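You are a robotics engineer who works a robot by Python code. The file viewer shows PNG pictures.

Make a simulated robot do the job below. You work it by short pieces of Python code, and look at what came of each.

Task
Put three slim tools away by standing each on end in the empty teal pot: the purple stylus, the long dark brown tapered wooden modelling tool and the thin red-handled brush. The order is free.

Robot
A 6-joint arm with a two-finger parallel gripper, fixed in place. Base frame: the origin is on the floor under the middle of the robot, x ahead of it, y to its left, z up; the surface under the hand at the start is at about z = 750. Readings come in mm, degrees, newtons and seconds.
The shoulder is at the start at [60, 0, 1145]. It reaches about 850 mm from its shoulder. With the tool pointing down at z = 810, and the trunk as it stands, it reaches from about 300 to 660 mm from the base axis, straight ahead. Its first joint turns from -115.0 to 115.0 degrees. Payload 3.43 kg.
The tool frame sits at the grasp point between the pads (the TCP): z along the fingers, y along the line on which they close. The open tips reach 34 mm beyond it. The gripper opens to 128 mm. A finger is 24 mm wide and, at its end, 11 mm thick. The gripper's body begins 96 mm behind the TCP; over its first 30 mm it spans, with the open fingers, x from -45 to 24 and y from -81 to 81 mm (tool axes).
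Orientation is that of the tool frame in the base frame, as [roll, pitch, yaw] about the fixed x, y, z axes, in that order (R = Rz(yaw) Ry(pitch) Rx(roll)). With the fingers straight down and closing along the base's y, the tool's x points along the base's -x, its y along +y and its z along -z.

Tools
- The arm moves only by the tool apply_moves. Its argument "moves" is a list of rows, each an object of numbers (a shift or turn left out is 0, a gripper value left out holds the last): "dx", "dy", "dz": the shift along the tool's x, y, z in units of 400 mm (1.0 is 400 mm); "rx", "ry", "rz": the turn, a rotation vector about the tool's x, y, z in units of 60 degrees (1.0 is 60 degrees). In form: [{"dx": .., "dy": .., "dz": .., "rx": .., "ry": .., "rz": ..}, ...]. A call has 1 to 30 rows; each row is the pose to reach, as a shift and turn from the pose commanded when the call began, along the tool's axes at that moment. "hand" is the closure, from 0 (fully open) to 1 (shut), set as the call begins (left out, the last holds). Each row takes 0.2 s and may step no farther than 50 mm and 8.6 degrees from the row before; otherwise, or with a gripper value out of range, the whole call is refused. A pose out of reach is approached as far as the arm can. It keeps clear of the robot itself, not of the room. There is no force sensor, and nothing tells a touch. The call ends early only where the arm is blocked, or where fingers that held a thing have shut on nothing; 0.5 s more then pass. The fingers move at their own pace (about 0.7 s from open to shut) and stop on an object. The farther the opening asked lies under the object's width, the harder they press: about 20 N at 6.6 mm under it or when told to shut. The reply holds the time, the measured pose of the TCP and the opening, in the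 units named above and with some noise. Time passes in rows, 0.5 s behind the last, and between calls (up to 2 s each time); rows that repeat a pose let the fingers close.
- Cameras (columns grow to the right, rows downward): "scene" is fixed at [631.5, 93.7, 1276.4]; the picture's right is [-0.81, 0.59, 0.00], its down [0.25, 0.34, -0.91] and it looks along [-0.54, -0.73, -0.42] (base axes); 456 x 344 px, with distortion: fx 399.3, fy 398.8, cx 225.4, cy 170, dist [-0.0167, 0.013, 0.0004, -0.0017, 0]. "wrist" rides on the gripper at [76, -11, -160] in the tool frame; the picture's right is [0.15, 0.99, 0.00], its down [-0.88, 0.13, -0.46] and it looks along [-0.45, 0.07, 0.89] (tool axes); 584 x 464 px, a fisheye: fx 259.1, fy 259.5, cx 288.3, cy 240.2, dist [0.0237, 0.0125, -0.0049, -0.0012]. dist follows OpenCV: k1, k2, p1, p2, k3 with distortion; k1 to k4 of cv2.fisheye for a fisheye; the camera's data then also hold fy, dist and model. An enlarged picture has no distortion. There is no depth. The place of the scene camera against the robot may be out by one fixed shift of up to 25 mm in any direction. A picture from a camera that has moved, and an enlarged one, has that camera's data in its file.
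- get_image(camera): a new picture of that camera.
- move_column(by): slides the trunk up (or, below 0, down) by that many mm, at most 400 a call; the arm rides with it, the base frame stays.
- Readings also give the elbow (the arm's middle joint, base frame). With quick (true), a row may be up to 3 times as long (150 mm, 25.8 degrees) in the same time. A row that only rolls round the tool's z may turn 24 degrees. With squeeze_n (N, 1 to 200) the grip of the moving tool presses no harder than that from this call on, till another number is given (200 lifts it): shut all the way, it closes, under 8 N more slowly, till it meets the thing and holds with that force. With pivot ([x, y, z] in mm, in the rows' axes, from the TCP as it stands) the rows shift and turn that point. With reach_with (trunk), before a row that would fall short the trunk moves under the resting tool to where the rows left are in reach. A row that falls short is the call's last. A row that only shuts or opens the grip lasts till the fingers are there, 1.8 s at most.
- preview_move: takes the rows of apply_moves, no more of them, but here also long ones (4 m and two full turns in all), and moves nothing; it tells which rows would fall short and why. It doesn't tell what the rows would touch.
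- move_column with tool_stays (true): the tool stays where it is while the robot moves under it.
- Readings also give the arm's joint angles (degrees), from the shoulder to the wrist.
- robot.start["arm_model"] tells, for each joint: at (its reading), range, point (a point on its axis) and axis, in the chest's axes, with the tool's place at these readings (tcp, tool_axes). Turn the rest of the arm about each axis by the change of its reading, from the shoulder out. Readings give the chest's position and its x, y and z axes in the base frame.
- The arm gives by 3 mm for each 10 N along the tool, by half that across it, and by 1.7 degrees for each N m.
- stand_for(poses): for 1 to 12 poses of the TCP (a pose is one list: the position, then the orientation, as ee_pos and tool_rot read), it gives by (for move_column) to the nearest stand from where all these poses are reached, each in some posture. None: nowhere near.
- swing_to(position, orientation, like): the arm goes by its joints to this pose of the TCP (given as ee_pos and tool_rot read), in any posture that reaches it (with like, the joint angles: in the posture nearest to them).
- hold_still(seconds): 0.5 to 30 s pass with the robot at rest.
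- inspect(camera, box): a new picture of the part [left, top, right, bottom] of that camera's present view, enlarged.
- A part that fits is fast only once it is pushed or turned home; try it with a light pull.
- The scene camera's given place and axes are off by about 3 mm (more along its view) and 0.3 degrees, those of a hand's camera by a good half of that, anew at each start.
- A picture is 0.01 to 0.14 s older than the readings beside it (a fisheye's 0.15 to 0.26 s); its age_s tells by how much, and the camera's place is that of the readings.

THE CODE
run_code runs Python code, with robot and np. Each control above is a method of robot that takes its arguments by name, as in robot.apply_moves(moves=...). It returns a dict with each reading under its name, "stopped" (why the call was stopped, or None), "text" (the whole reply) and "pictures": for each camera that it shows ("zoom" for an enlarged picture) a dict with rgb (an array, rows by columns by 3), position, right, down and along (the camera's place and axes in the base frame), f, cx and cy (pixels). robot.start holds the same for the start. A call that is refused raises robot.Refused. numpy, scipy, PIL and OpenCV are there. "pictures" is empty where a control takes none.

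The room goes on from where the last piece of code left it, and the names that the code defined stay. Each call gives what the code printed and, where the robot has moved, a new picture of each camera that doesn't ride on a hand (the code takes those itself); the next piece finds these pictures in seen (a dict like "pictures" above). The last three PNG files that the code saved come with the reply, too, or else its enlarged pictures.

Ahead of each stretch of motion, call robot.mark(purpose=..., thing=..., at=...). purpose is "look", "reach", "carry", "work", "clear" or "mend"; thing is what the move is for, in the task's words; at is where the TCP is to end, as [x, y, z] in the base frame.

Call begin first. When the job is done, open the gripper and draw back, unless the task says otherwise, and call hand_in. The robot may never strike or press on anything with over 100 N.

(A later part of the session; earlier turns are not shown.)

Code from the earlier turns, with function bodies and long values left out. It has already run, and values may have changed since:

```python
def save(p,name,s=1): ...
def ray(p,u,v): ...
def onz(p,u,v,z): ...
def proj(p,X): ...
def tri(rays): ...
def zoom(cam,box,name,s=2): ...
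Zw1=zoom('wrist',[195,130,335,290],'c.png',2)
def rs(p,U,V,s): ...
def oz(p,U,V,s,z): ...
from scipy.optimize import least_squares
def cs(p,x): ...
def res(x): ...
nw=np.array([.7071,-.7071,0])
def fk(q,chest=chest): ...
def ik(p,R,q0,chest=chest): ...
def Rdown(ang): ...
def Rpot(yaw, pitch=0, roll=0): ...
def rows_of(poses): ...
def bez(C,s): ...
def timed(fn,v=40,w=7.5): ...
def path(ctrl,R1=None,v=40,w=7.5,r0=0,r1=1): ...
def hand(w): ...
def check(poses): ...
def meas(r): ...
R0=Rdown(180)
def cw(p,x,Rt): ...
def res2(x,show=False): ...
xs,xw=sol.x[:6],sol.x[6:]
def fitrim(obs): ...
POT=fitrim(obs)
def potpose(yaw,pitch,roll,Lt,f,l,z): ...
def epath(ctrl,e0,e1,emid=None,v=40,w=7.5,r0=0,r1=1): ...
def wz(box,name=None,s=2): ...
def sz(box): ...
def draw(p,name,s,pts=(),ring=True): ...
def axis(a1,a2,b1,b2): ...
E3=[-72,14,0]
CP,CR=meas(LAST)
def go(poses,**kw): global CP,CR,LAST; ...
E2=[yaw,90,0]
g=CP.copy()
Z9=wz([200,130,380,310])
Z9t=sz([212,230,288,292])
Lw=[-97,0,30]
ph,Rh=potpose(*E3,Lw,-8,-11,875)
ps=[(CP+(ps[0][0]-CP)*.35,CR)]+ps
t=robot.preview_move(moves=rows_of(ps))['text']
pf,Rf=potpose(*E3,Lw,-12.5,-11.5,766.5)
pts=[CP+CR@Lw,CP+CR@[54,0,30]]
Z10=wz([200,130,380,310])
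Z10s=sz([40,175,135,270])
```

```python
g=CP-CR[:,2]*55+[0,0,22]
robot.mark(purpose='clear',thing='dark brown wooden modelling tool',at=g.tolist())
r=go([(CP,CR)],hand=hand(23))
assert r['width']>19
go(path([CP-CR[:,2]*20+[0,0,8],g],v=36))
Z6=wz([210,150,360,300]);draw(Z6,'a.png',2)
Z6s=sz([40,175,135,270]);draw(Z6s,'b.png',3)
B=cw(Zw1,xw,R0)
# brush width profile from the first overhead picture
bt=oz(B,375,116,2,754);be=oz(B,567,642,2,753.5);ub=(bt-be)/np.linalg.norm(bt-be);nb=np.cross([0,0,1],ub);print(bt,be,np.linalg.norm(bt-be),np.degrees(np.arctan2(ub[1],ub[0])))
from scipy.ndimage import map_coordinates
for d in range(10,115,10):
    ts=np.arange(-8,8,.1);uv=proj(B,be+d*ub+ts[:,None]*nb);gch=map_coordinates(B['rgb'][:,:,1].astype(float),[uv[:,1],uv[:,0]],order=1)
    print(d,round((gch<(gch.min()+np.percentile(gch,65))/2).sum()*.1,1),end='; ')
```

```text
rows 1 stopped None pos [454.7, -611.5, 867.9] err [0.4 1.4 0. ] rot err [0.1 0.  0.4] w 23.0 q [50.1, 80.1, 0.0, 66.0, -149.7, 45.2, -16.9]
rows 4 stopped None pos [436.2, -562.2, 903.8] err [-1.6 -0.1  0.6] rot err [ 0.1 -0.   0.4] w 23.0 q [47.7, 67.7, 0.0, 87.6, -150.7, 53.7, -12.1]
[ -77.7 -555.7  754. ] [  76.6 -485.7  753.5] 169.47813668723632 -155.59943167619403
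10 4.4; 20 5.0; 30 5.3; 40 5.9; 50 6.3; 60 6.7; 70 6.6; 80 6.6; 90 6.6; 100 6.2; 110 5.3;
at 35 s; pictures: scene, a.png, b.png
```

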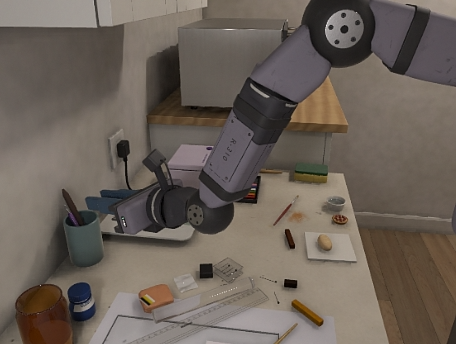

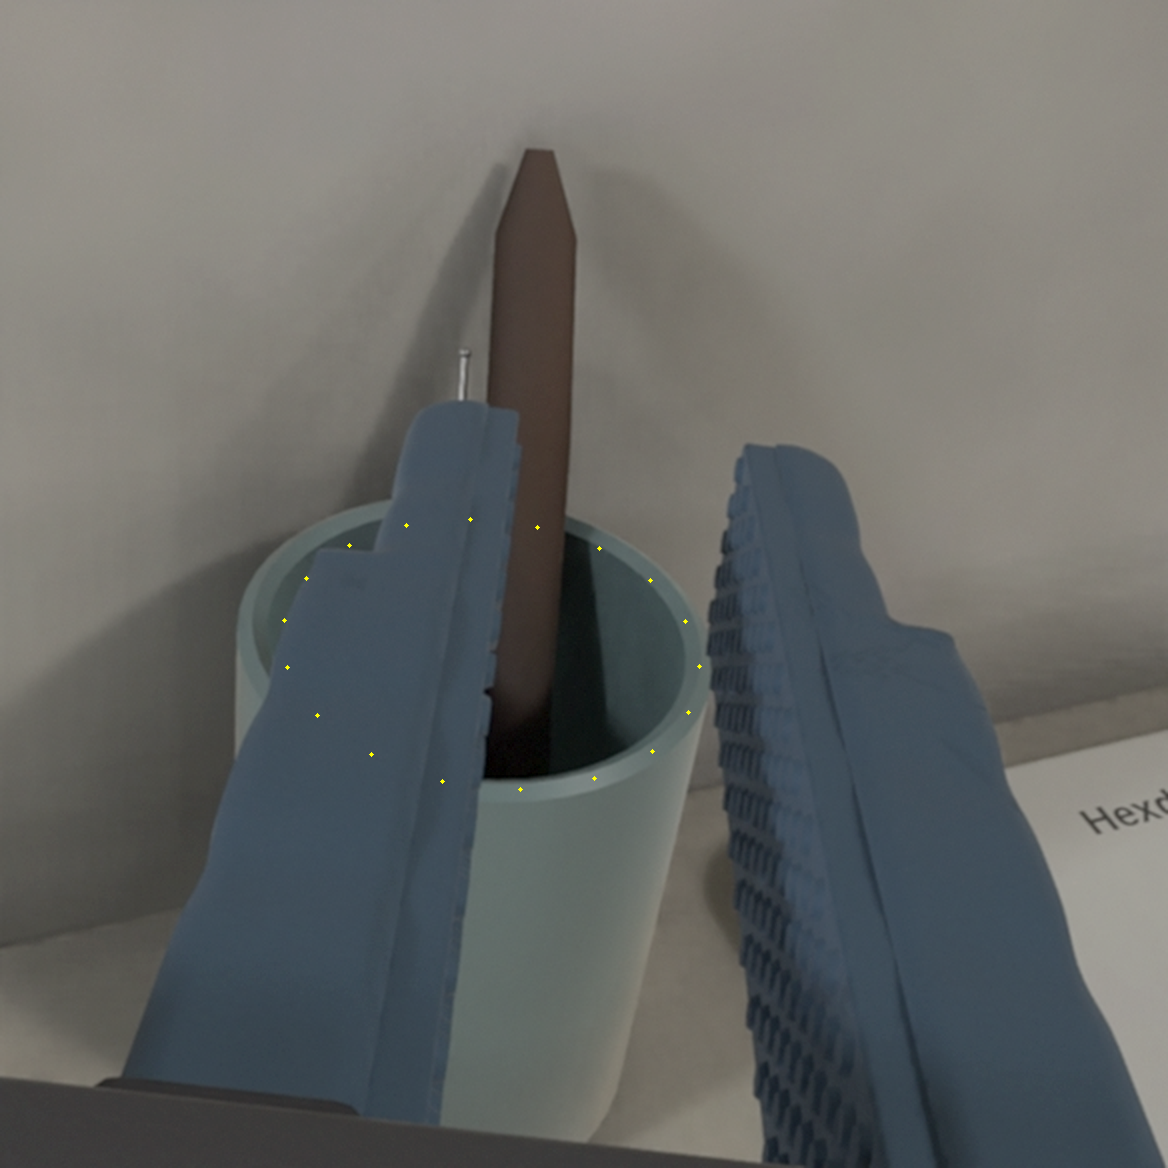

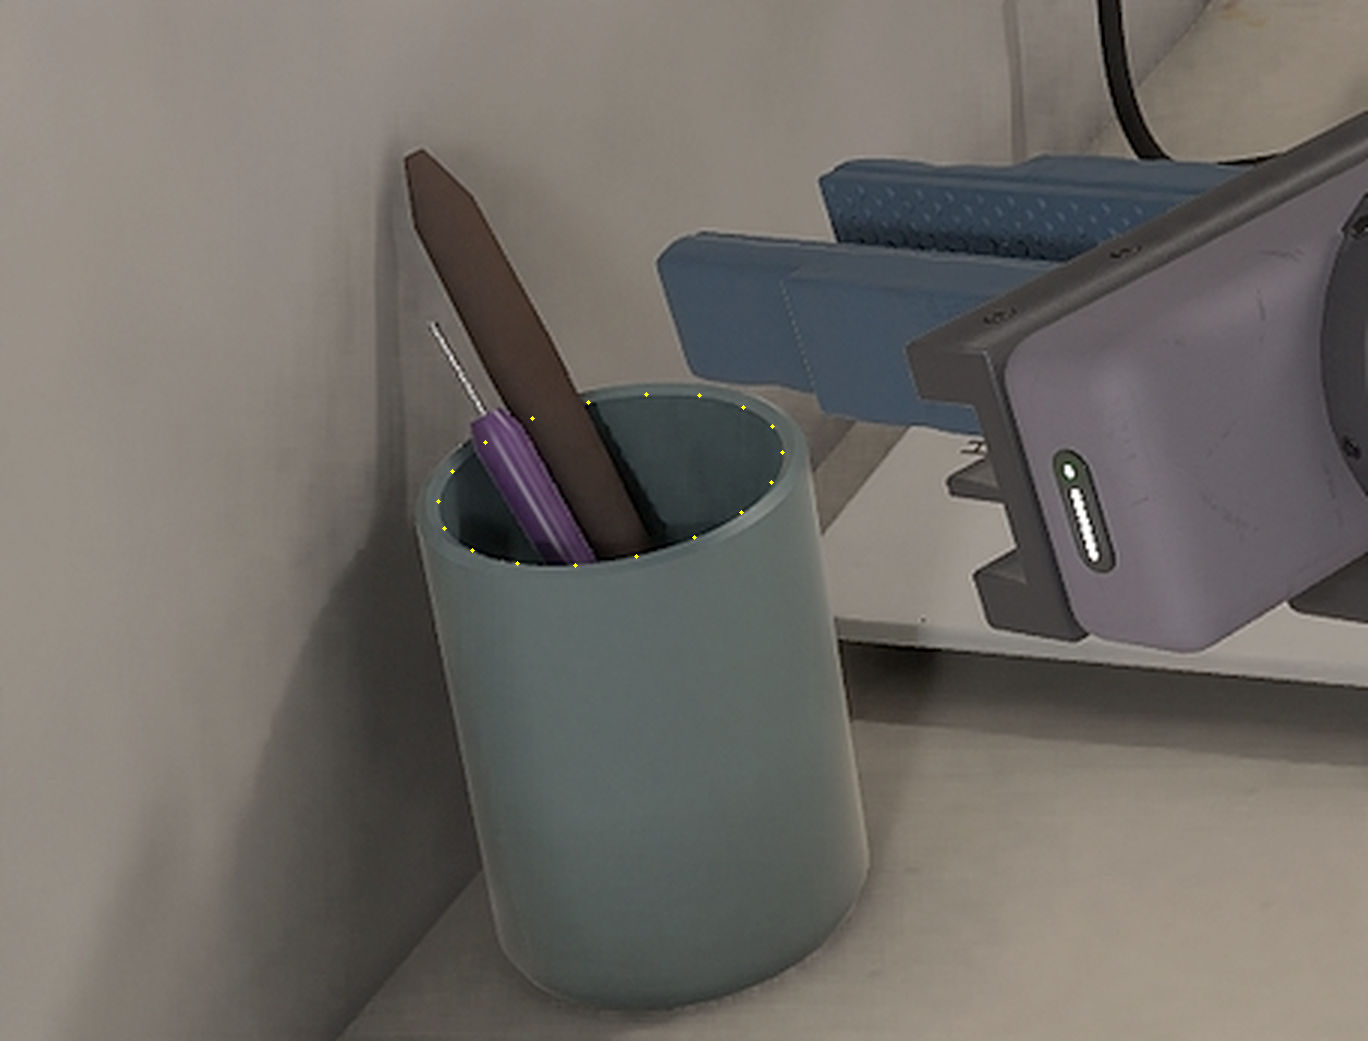

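```python
fv=np.array([np.cos(np.radians(-72)),np.sin(np.radians(-72)),0]);lv=np.cross([0,0,1],fv)
def fl(X): return np.array([(X-POT[:3])@fv,(X-POT[:3])@lv,X[2]])
# remove the reading noise of this wrist picture by the rim
rimq=[(568,531),(620,556),(665,595),(685,650),(668,712),(620,755),(560,774),(490,779),(272,630),(290,580)]
def f(x):
    p=cs(Z6,np.r_[x[0]*Z6['right']+x[1]*Z6['down'],0,0,0]);return [np.linalg.norm(oz(p,*q,2,POT[2])[:2]-POT[:2])-POT[3] for q in rimq]
s=least_squares(f,[0,0]);print(s.x,s.fun);Z6c=cs(Z6,np.r_[s.x[0]*Z6['right']+s.x[1]*Z6['down'],0,0,0])
Xw,dw=axis(rs(Z6c,540,151,2),rs(Z6c,520,690,2),rs(Z6s,414,154,3),rs(Z6s,615,540,3));print(fl(Xw),fl(Xw-55*dw),fl(Xw-151*dw),Xw@nw)
print(fl(tri([rs(Z6c,465,353,2),rs(Z6s,433,325,3)])[0]))
E4=[-155.6,90,0];G=be+92*ub;g=np.r_[G[:2],825]
ps=epath([CP+[-60,70,30],g+[40,0,110],g],E3,E4,[-112,48,0],w=7,v=44,r1=.92)
check(ps)
```

```text
[1.4 1.3] [-0.1  0.1  0.3 -0.4 -0.4  0.1  0.   0.1 -0.  -0.3]
[ 43.7   1.  898.9] [ 23.2  -4.1 848.1] [-12.5 -13.1 759.5] 815.3696533510677
[ 35.5   8.3 869.4]
[ 433.6 -557.9  905. ] [  46.7   66.4    0.    88.6 -146.5   52.7  -14.1] 0.0 wrist w,z 489 972
[ 420.7 -548.6  909.2] [  45.3   62.8    0.    91.3 -137.9   49.9  -18.1] 0.0 wrist w,z 487 992
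[ 400.8 -539.6  913.3] [  44.6   58.9    0.    93.9 -128.1   46.8  -23.2] 0.0 wrist w,z 485 1015
[ 376.9 -532.4  916.6] [  44.9   55.3    0.    96.1 -118.6   43.8  -28.5] 0.0 wrist w,z 483 1036
[ 349.6 -526.8  919. ] [  46.1   52.     0.    97.9 -109.3   41.1  -34.3] 0.0 wrist w,z 481 1055
[ 319.9 -522.6  920.4] [  48.2   49.1    0.    99.3 -100.1   38.7  -40.5] 0.0 wrist w,z 479 1073
[ 288.3 -519.7  920.7] [ 51.   46.6   0.  100.3 -90.8  36.4 -47.3] 0.0 wrist w,z 476 1089
[ 255.6 -517.9  919.9] [ 54.6  44.6   0.  100.7 -81.2  34.5 -54.9] 0.0 wrist w,z 472 1102
[ 222.5 -516.9  917.9] [ 58.7  43.2   0.  100.5 -71.2  33.1 -63.4] 0.0 wrist w,z 467 1114
[ 189.6 -516.6  914.6] [ 63.2  42.5   0.   99.6 -60.7  32.3 -72.6] 0.0 wrist w,z 461 1122
[ 157.5 -516.9  910.1] [ 68.   42.6   0.   97.9 -50.   32.3 -82.2] 0.0 wrist w,z 454 1129
[ 126.8 -517.7  904.2] [ 73.   43.4   0.   95.4 -39.5  33.3 -91.6] 0.0 wrist w,z 445 1132
[  97.9 -518.7  896.8] [  77.9   44.9    0.    92.2  -29.8   35.3 -100. ] 0.0 wrist w,z 435 1133
[  71.5 -519.8  888.1] [  82.6   47.2    0.    88.2  -21.1   38.  -107.1] 0.0 wrist w,z 423 1130
[  47.9 -521.   877.9] [  87.    50.1    0.    83.6  -13.6   41.3 -112.7] 0.0 wrist w,z 410 1125
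[  27.7 -522.1  866.1] [  91.2   53.6    0.    78.5   -7.1   45.  -116.8] 0.0 wrist w,z 395 1116
[  11.3 -523.   852.8] [  94.9   57.5    0.    73.3   -1.3   48.6 -119.6] 0.0 wrist w,z 379 1104
[  -3.1 -523.6  833.9] [  96.9   60.8    0.    70.7   -0.    48.5 -121.3] 0.0 wrist w,z 368 1085
[  -7.2 -523.7  825. ] [  97.3   62.1    0.    70.1   -0.    47.9 -121.7] 0.0 wrist w,z 365 1076
every row is in reach
at 35 s; pictures: scene
```

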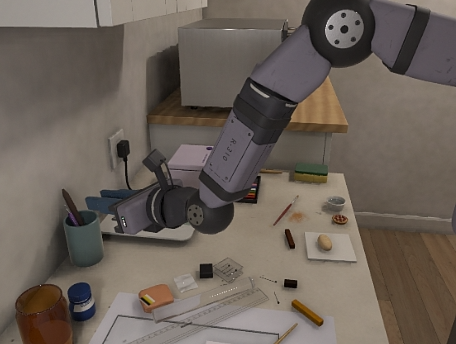

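```python
robot.mark(purpose='reach',thing='thin red-handled brush',at=[G[0],G[1],784])
go(ps,hand=hand(30))
Z7=wz([190,110,390,310]);draw(Z7,'a.png',2,[bt,be],ring=False)
Z7s=sz([255,170,325,235]);draw(Z7s,'b.png',3,[CP+CR@[sx,sy,32] for sx in(-12,12) for sy in (-15.5,15.5)],ring=False)
```

```text
rows 19 stopped None pos [-7.5, -525.2, 824.7] err [-0.3 -1.5 -0.3] rot err [ 0.1 -0.2  0. ] w 29.9 q [97.4, 62.5, 0.0, 69.0, 0.2, 48.6, -122.0]
at 39 s; pictures: scene, a.png, b.png
```

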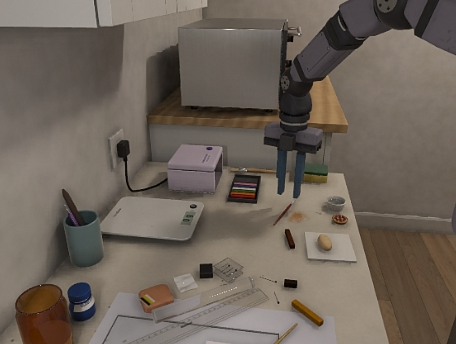

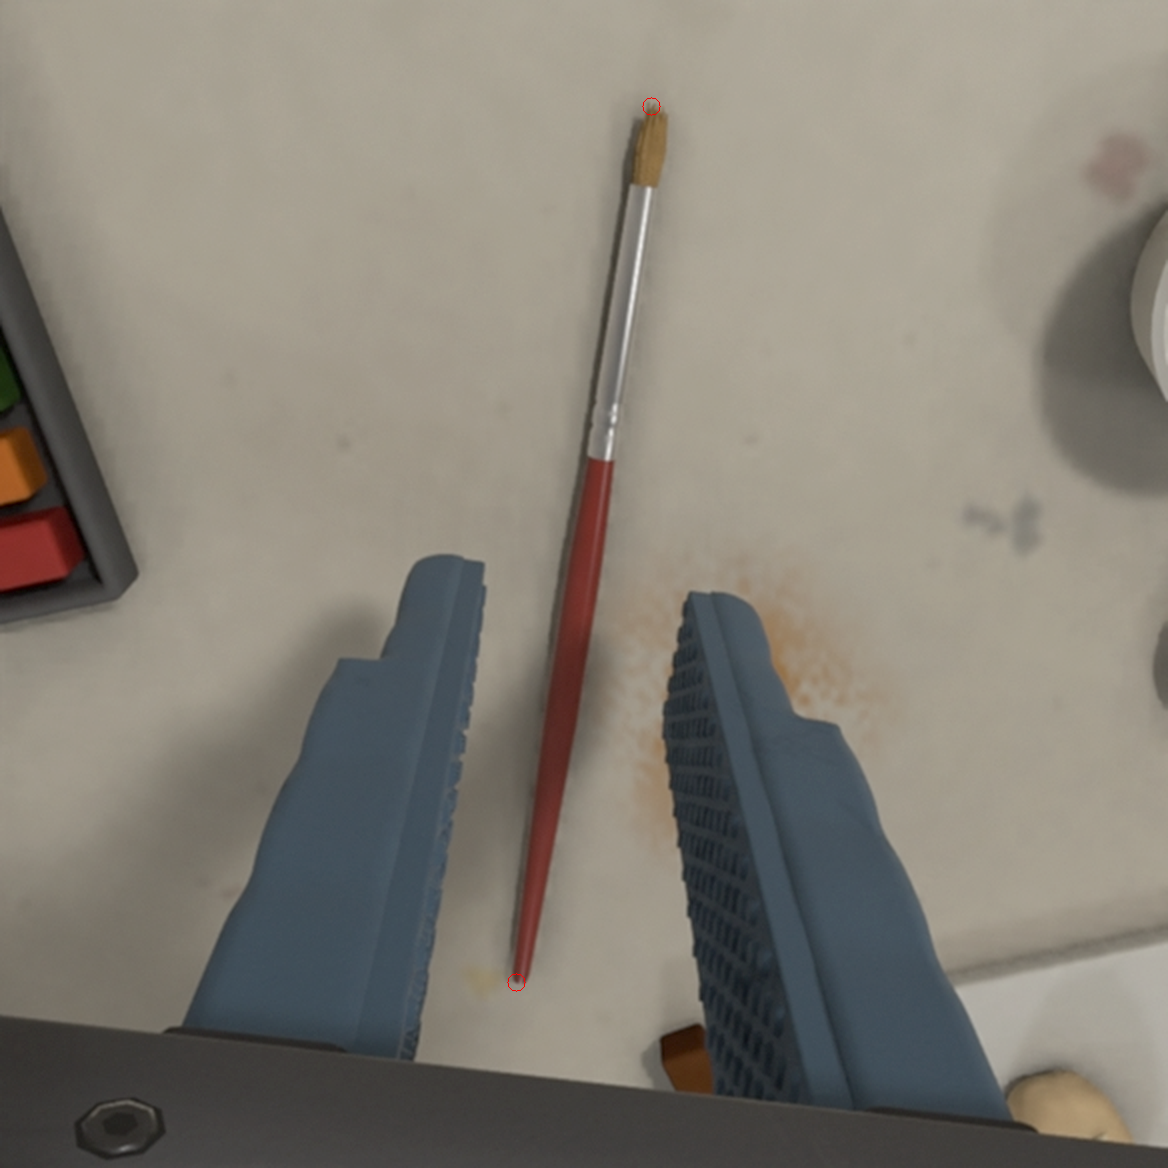

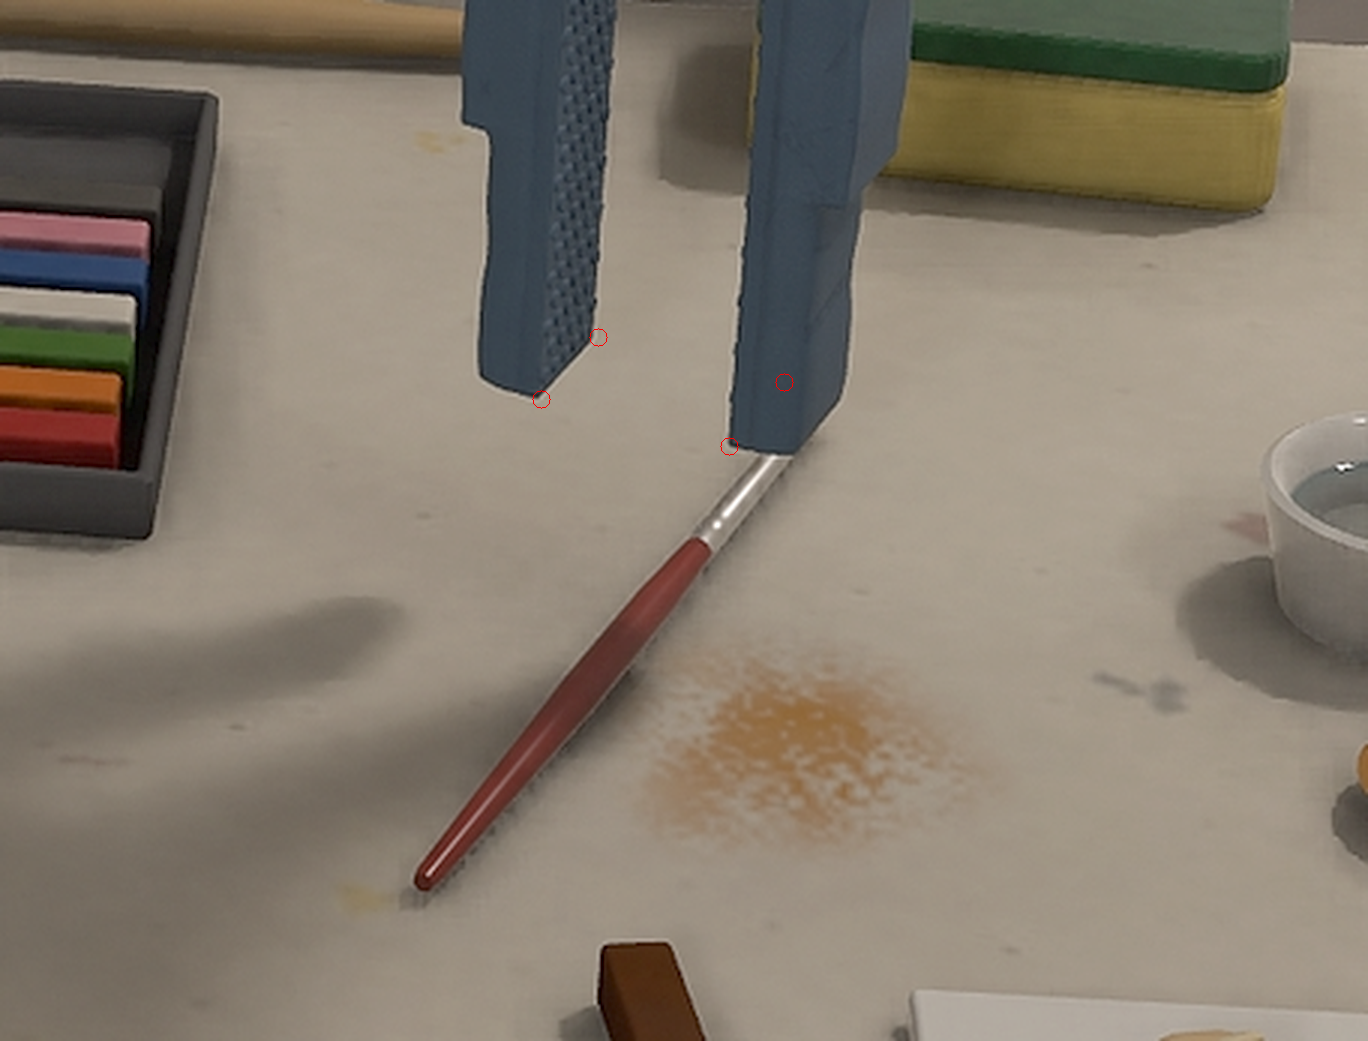

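```python
T=[CR.T@(oz(Z7,*q,2,753.5)-CP) for q in [(656,110),(601,459),(520,984)]];print(T)
g=CP+CR@np.array([-1.5,T[1][1],0]);g[2]=782.6
assert np.linalg.norm((g-CP)[:2])<3.5
go(path([g],v=26))
go([(CP,CR)],hand=1,squeeze_n=10)
Z9=wz([180,90,400,310]);draw(Z9,'a.png',2,ring=False)
Z9s=sz([255,180,325,235]);draw(Z9s,'b.png',3,ring=False)
```

```text
[array([77.1,  0.9, 71.5]), array([21.6,  0.8, 71.5]), array([-92.4,   1. ,  71.5])]
rows 4 stopped None pos [-5.1, -524.3, 782.8] err [ 1.  -2.   0.2] rot err [-0.1 -0.   0.1] w 29.9 q [97.1, 68.2, 0.0, 66.5, 0.1, 45.3, -121.8]
rows 1 stopped None pos [-5.5, -524.1, 782.8] err [ 0.6 -1.8  0.2] rot err [-0.2 -0.1  0.1] w 6.0 q [97.2, 68.0, 0.0, 66.8, 0.1, 45.1, -121.9]
at 42 s; pictures: scene, a.png, b.png
```

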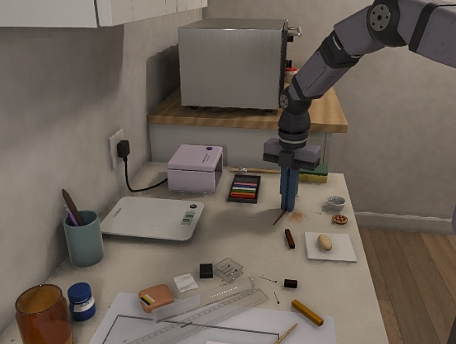

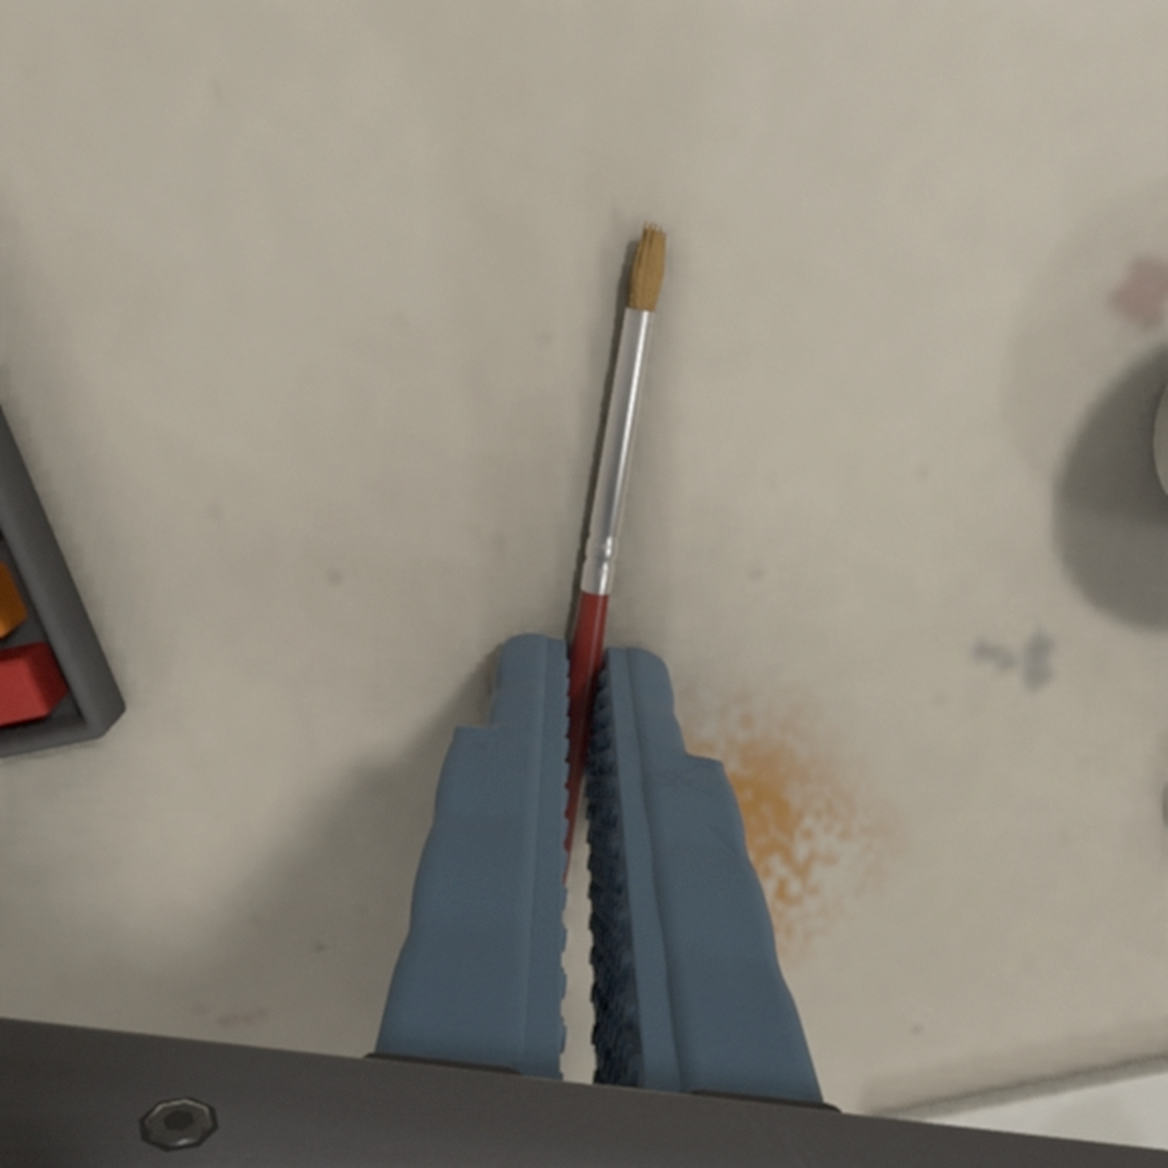

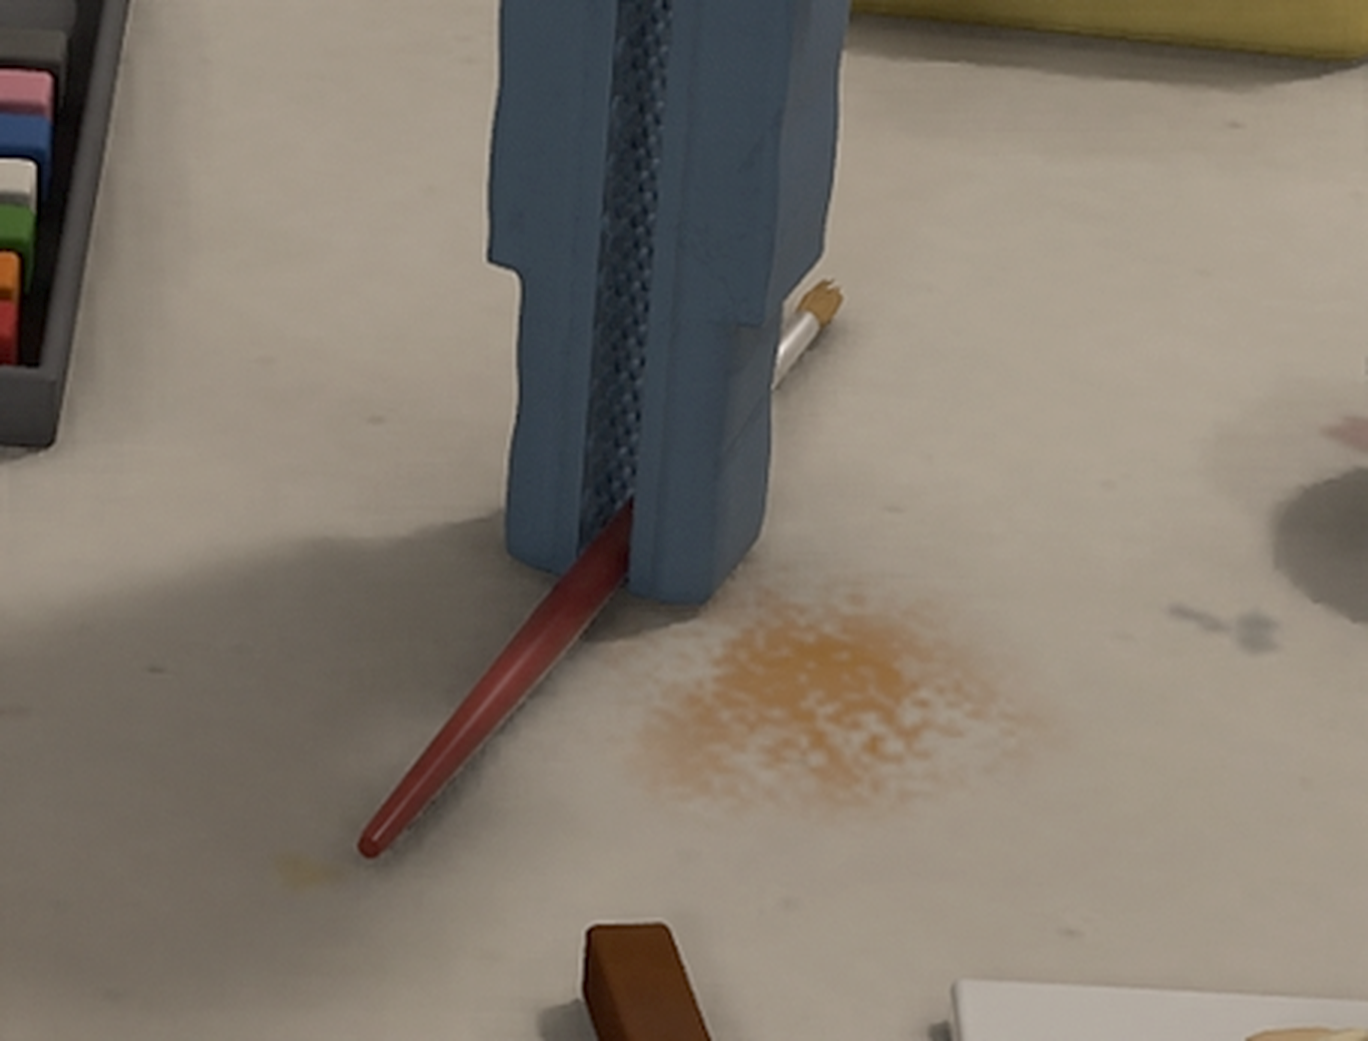

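```python
Lb=[-91,0,30.5]
E5=[-72,7,14]
ph,Rh=potpose(*E5,Lb,-10,13,872)
pf,Rf=potpose(*E5,Lb,-12.5,18,774.5)
print(fl(pf+Rf@[0,0,30.5]),[fl(pf+Rf@[-12,y,z]) for y in (-19,19) for z in (34,5)])
ps=epath([CP+[0,0,140],ph+[-170,80,10],ph],E4,E5,[-116,48,0],r0=.04,r1=1,w=6.5,v=38)
ps=[(CP+[0,0,3],CR)]+ps
check(ps)
t=robot.preview_move(moves=rows_of(ps))['text'];assert 'every row' in t
low=np.array([p+R@Lb for p,R in ps]);print(low[:8])
assert low[3:,2].min()>785
robot.mark(purpose='carry',thing='thin red-handled brush',at=pf.tolist())
go(ps)
pts=[CP+CR@Lb,CP+CR@[78.5,0,30.5]]
Z10=wz([180,90,400,310]);draw(Z10,'a.png',2,pts)
Z10s=sz([25,115,150,270]);draw(Z10s,'b.png',3,pts)
```

```text
[ -1.7  -4.  862.1] [array([  0.9,  17.3, 854.7]), array([-27.9,  17.3, 858.3]), array([ -0.2, -19.5, 845.6]), array([-29. , -19.5, 849.1])]
[  -6.1 -522.3  785.6] [  97.3   67.4    0.    67.8   -0.    44.8 -121.7] 0.0 wrist w,z 365 1037
[  -5.3 -522.3  795.7] [  97.3   65.9    0.    68.7   -0.    45.5 -121.7] 0.0 wrist w,z 366 1047
[  -0.7 -522.4  814.8] [  95.3   61.6    0.    73.5   -4.4   43.  -119.9] 0.0 wrist w,z 373 1065
[   8.6 -522.5  834.4] [  92.5   57.     0.    79.3  -10.7   39.5 -116.6] 0.0 wrist w,z 383 1083
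[  22.1 -522.8  852.6] [  89.3   52.8    0.    84.7  -18.    36.1 -111.8] 0.0 wrist w,z 393 1097
[  39.4 -523.3  869.4] [  85.7   49.     0.    89.7  -26.4   33.2 -105.2] 0.0 wrist w,z 403 1108
[  60.3 -524.3  884.9] [ 81.7  45.9   0.   94.2 -36.3  30.8 -96.8] 0.0 wrist w,z 412 1117
[  84.4 -525.6  898.9] [ 77.6  43.4   0.   97.9 -47.3  29.4 -86.8] 0.0 wrist w,z 420 1122
[ 111.1 -527.4  911.6] [ 73.2  41.6   0.  101.  -59.   29.  -75.9] 0.0 wrist w,z 427 1124
[ 140.2 -529.9  922.8] [ 68.9  40.6   0.  103.3 -70.6  29.6 -64.9] 0.0 wrist w,z 434 1123
[ 171.2 -533.1  932.6] [ 64.6  40.4   0.  104.7 -81.4  31.2 -54.7] 0.0 wrist w,z 440 1120
[ 203.5 -537.   941.1] [ 60.7  41.    0.  105.3 -91.2  33.4 -45.6] 0.0 wrist w,z 447 1114
[ 236.8 -541.7  948.2] [  57.2   42.3    0.   105.1 -100.    36.1  -37.6] 0.0 wrist w,z 453 1105
[ 270.4 -547.4  953.9] [  54.2   44.2    0.   104.  -108.1   39.   -30.7] 0.0 wrist w,z 460 1094
[ 304.  -554.   958.4] [  51.8   46.8    0.   102.2 -115.7   41.9  -24.7] 0.0 wrist w,z 467 1081
[ 337.  -561.6  961.6] [  50.1   49.9    0.    99.6 -123.1   44.8  -19.2] 0.0 wrist w,z 476 1066
[ 369.  -570.2  963.6] [  49.    53.5    0.    96.1 -130.3   47.5  -14.3] 0.0 wrist w,z 486 1049
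[ 399.7 -579.9  964.5] [  48.5   57.6    0.    91.7 -137.5   49.9   -9.7] 0.0 wrist w,z 497 1031
[ 428.6 -590.6  964.4] [  48.6   62.2    0.    86.2 -144.6   51.9   -5.3] 0.0 wrist w,z 510 1012
[ 447.2 -598.6  963.7] [  49.    65.7    0.    81.8 -149.5   52.9   -2.3] 0.0 wrist w,z 520 999
[ 453.1 -601.3  963.4] [  49.1   66.9    0.    80.1 -151.1   53.1   -1.3] 0.0 wrist w,z 524 994
every row is in reach
[[  76.7 -484.7  755.1]
 [  77.6 -484.7  765.2]
 [  78.  -481.   778.7]
 [  81.2 -477.   791.1]
 [  87.9 -474.2  802.4]
 [  98.1 -473.   812.6]
 [ 111.7 -473.3  821.8]
 [ 128.5 -475.4  830.1]]
rows 21 stopped None pos [453.4, -601.8, 965.2] err [ 0.3 -0.5  1.8] rot err [-0.1 -0.1  0.3] w 6.0 q [49.2, 66.8, 0.0, 80.2, -151.7, 53.1, -1.0]
at 46 s; pictures: scene, a.png, b.png
```

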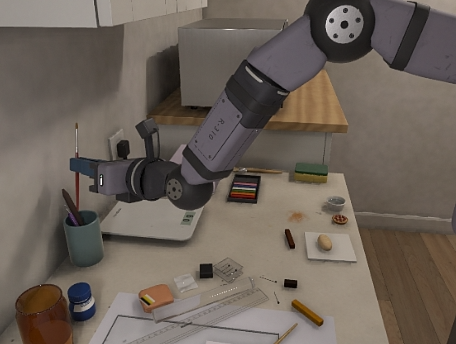

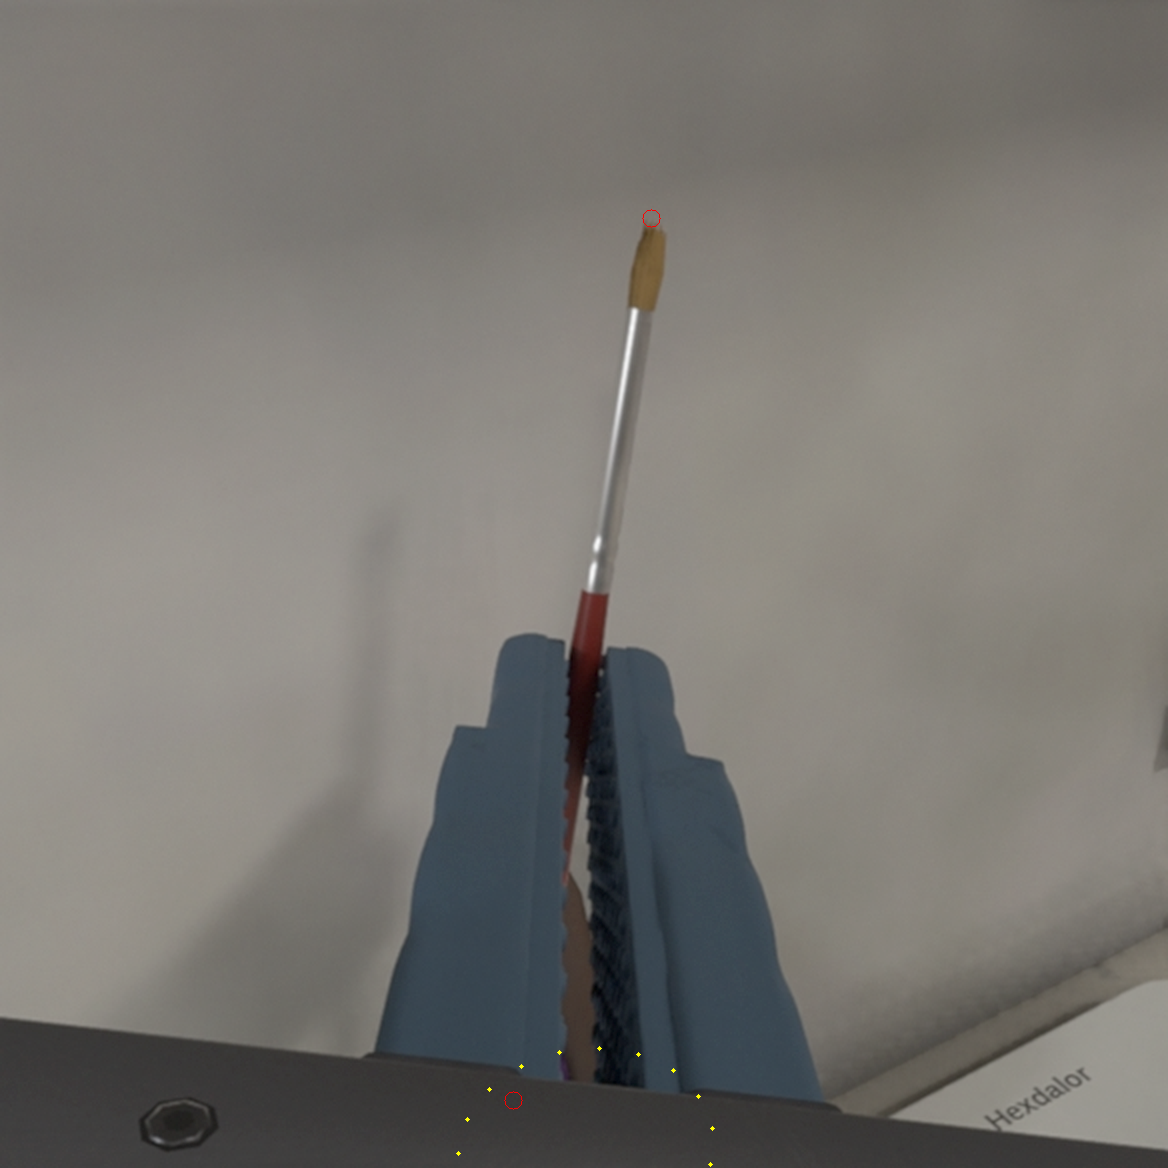

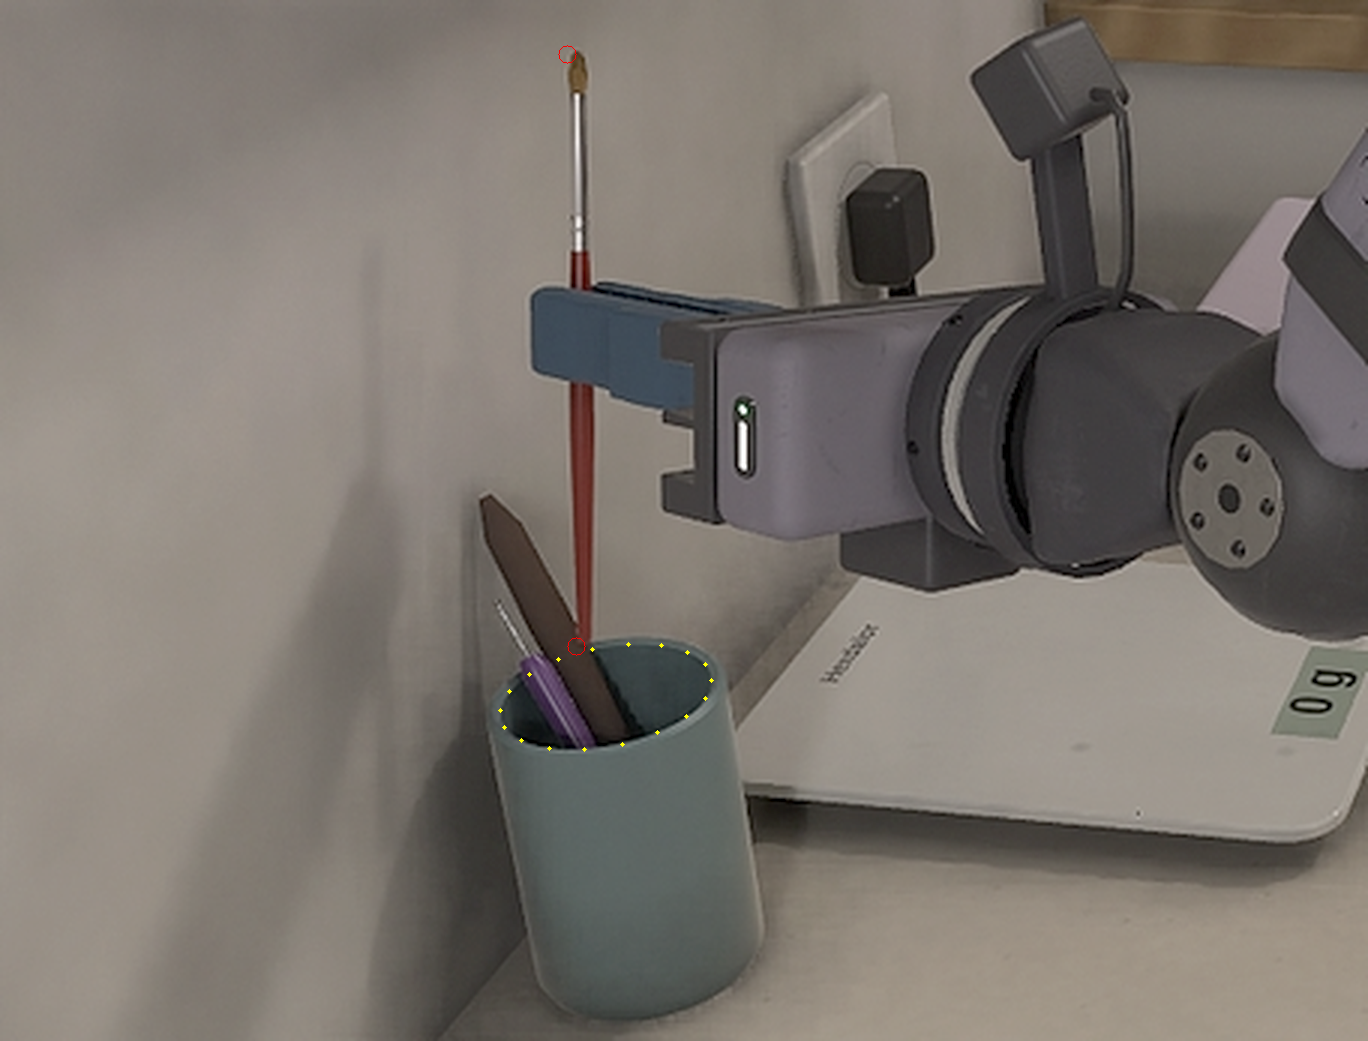

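```python
pf,Rf=potpose(*E5,Lb,-12.5,19.5,774.5)
go(path([pf],v=30))
pts=[CP+CR@Lb,CP+CR@[78.5,0,30.5]]
Z10=wz([180,90,400,310]);draw(Z10,'a.png',2,pts)
Z10s=sz([35,160,145,270]);draw(Z10s,'b.png',3,pts)
```

```text
rows 6 stopped None pos [459.0, -594.7, 866.9] err [0.5 2.2 1. ] rot err [ 0.  -0.1  0.3] w 6.0 q [48.2, 84.0, 0.0, 65.9, -151.3, 55.8, 0.0]
at 48 s; pictures: scene, a.png, b.png
```

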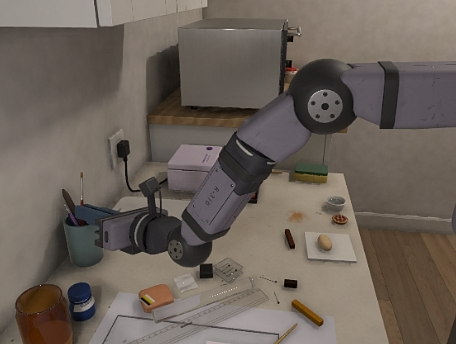

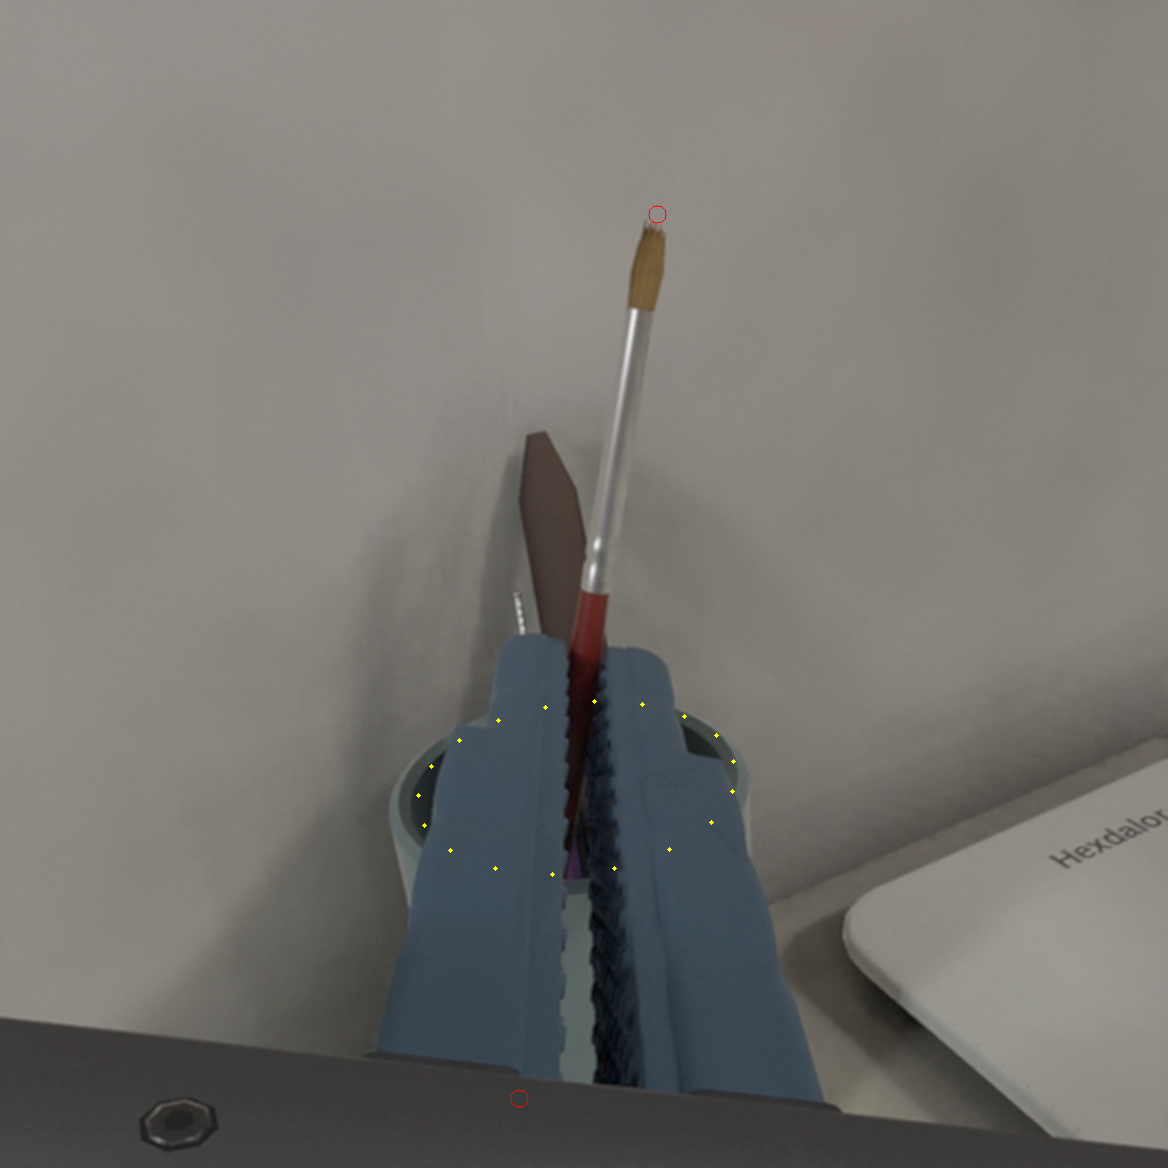

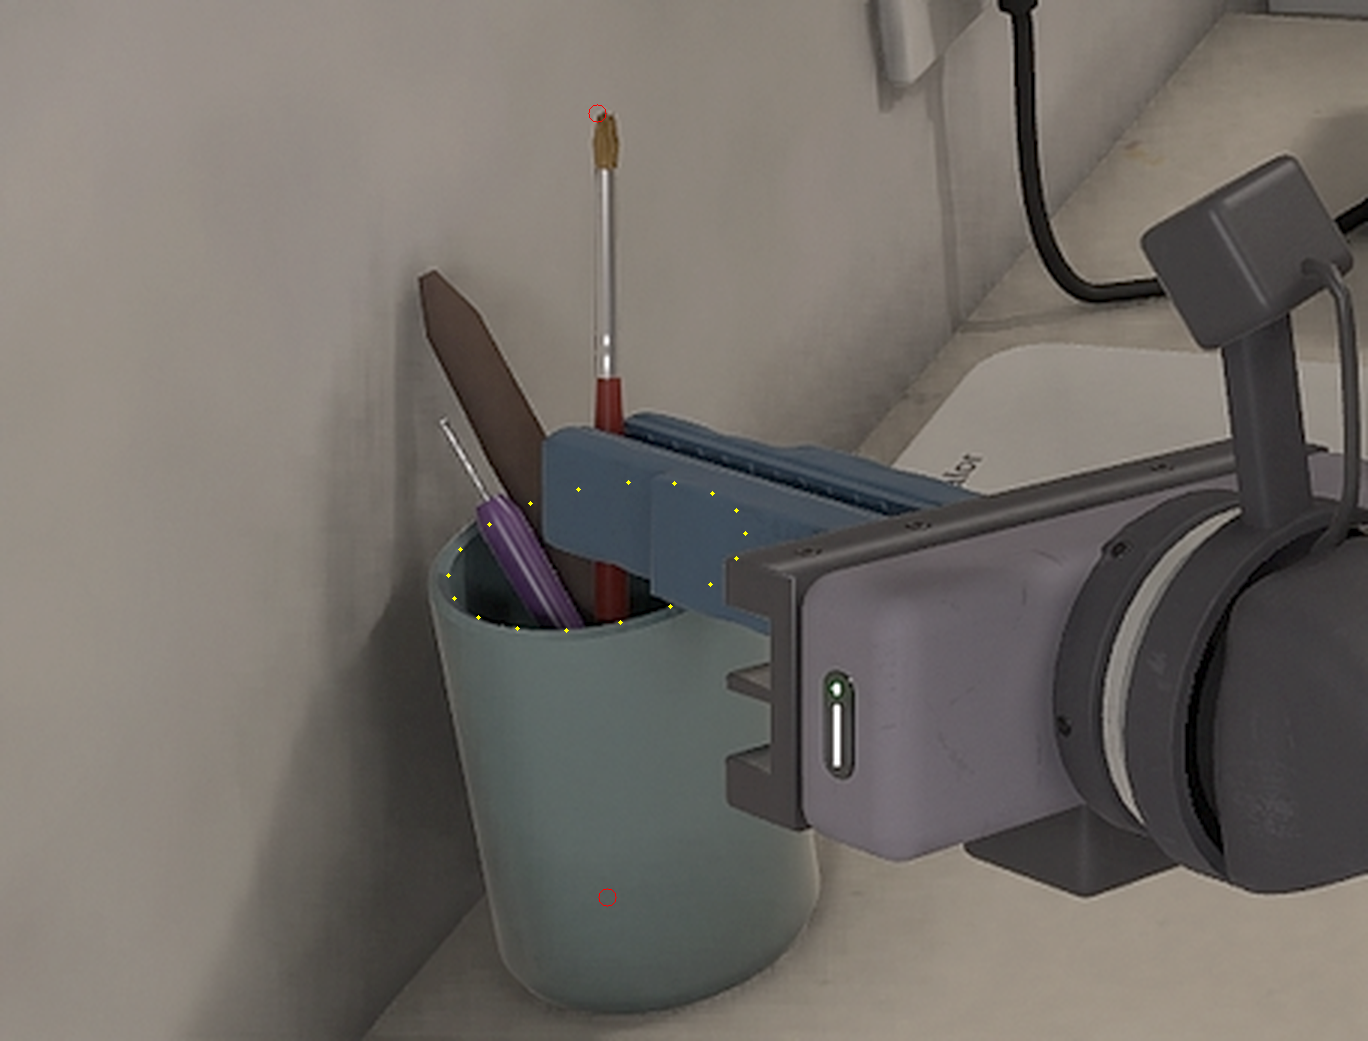

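```python
gend=CP-fv*125+[0,0,70]
robot.mark(purpose='clear',thing='thin red-handled brush',at=gend.tolist())
r=go([(CP,CR)],hand=hand(17))
Z10=wz([180,90,400,310]);draw(Z10,'a.png',2)
Z10s=sz([35,160,145,270]);draw(Z10s,'b.png',3)
```

```text
rows 1 stopped None pos [459.6, -596.5, 867.0] err [1.1 0.4 1.1] rot err [ 0.  -0.1  0.3] w 16.9 q [48.2, 84.0, 0.0, 65.8, -151.4, 55.8, 0.0]
at 49 s; pictures: scene, a.png, b.png
```

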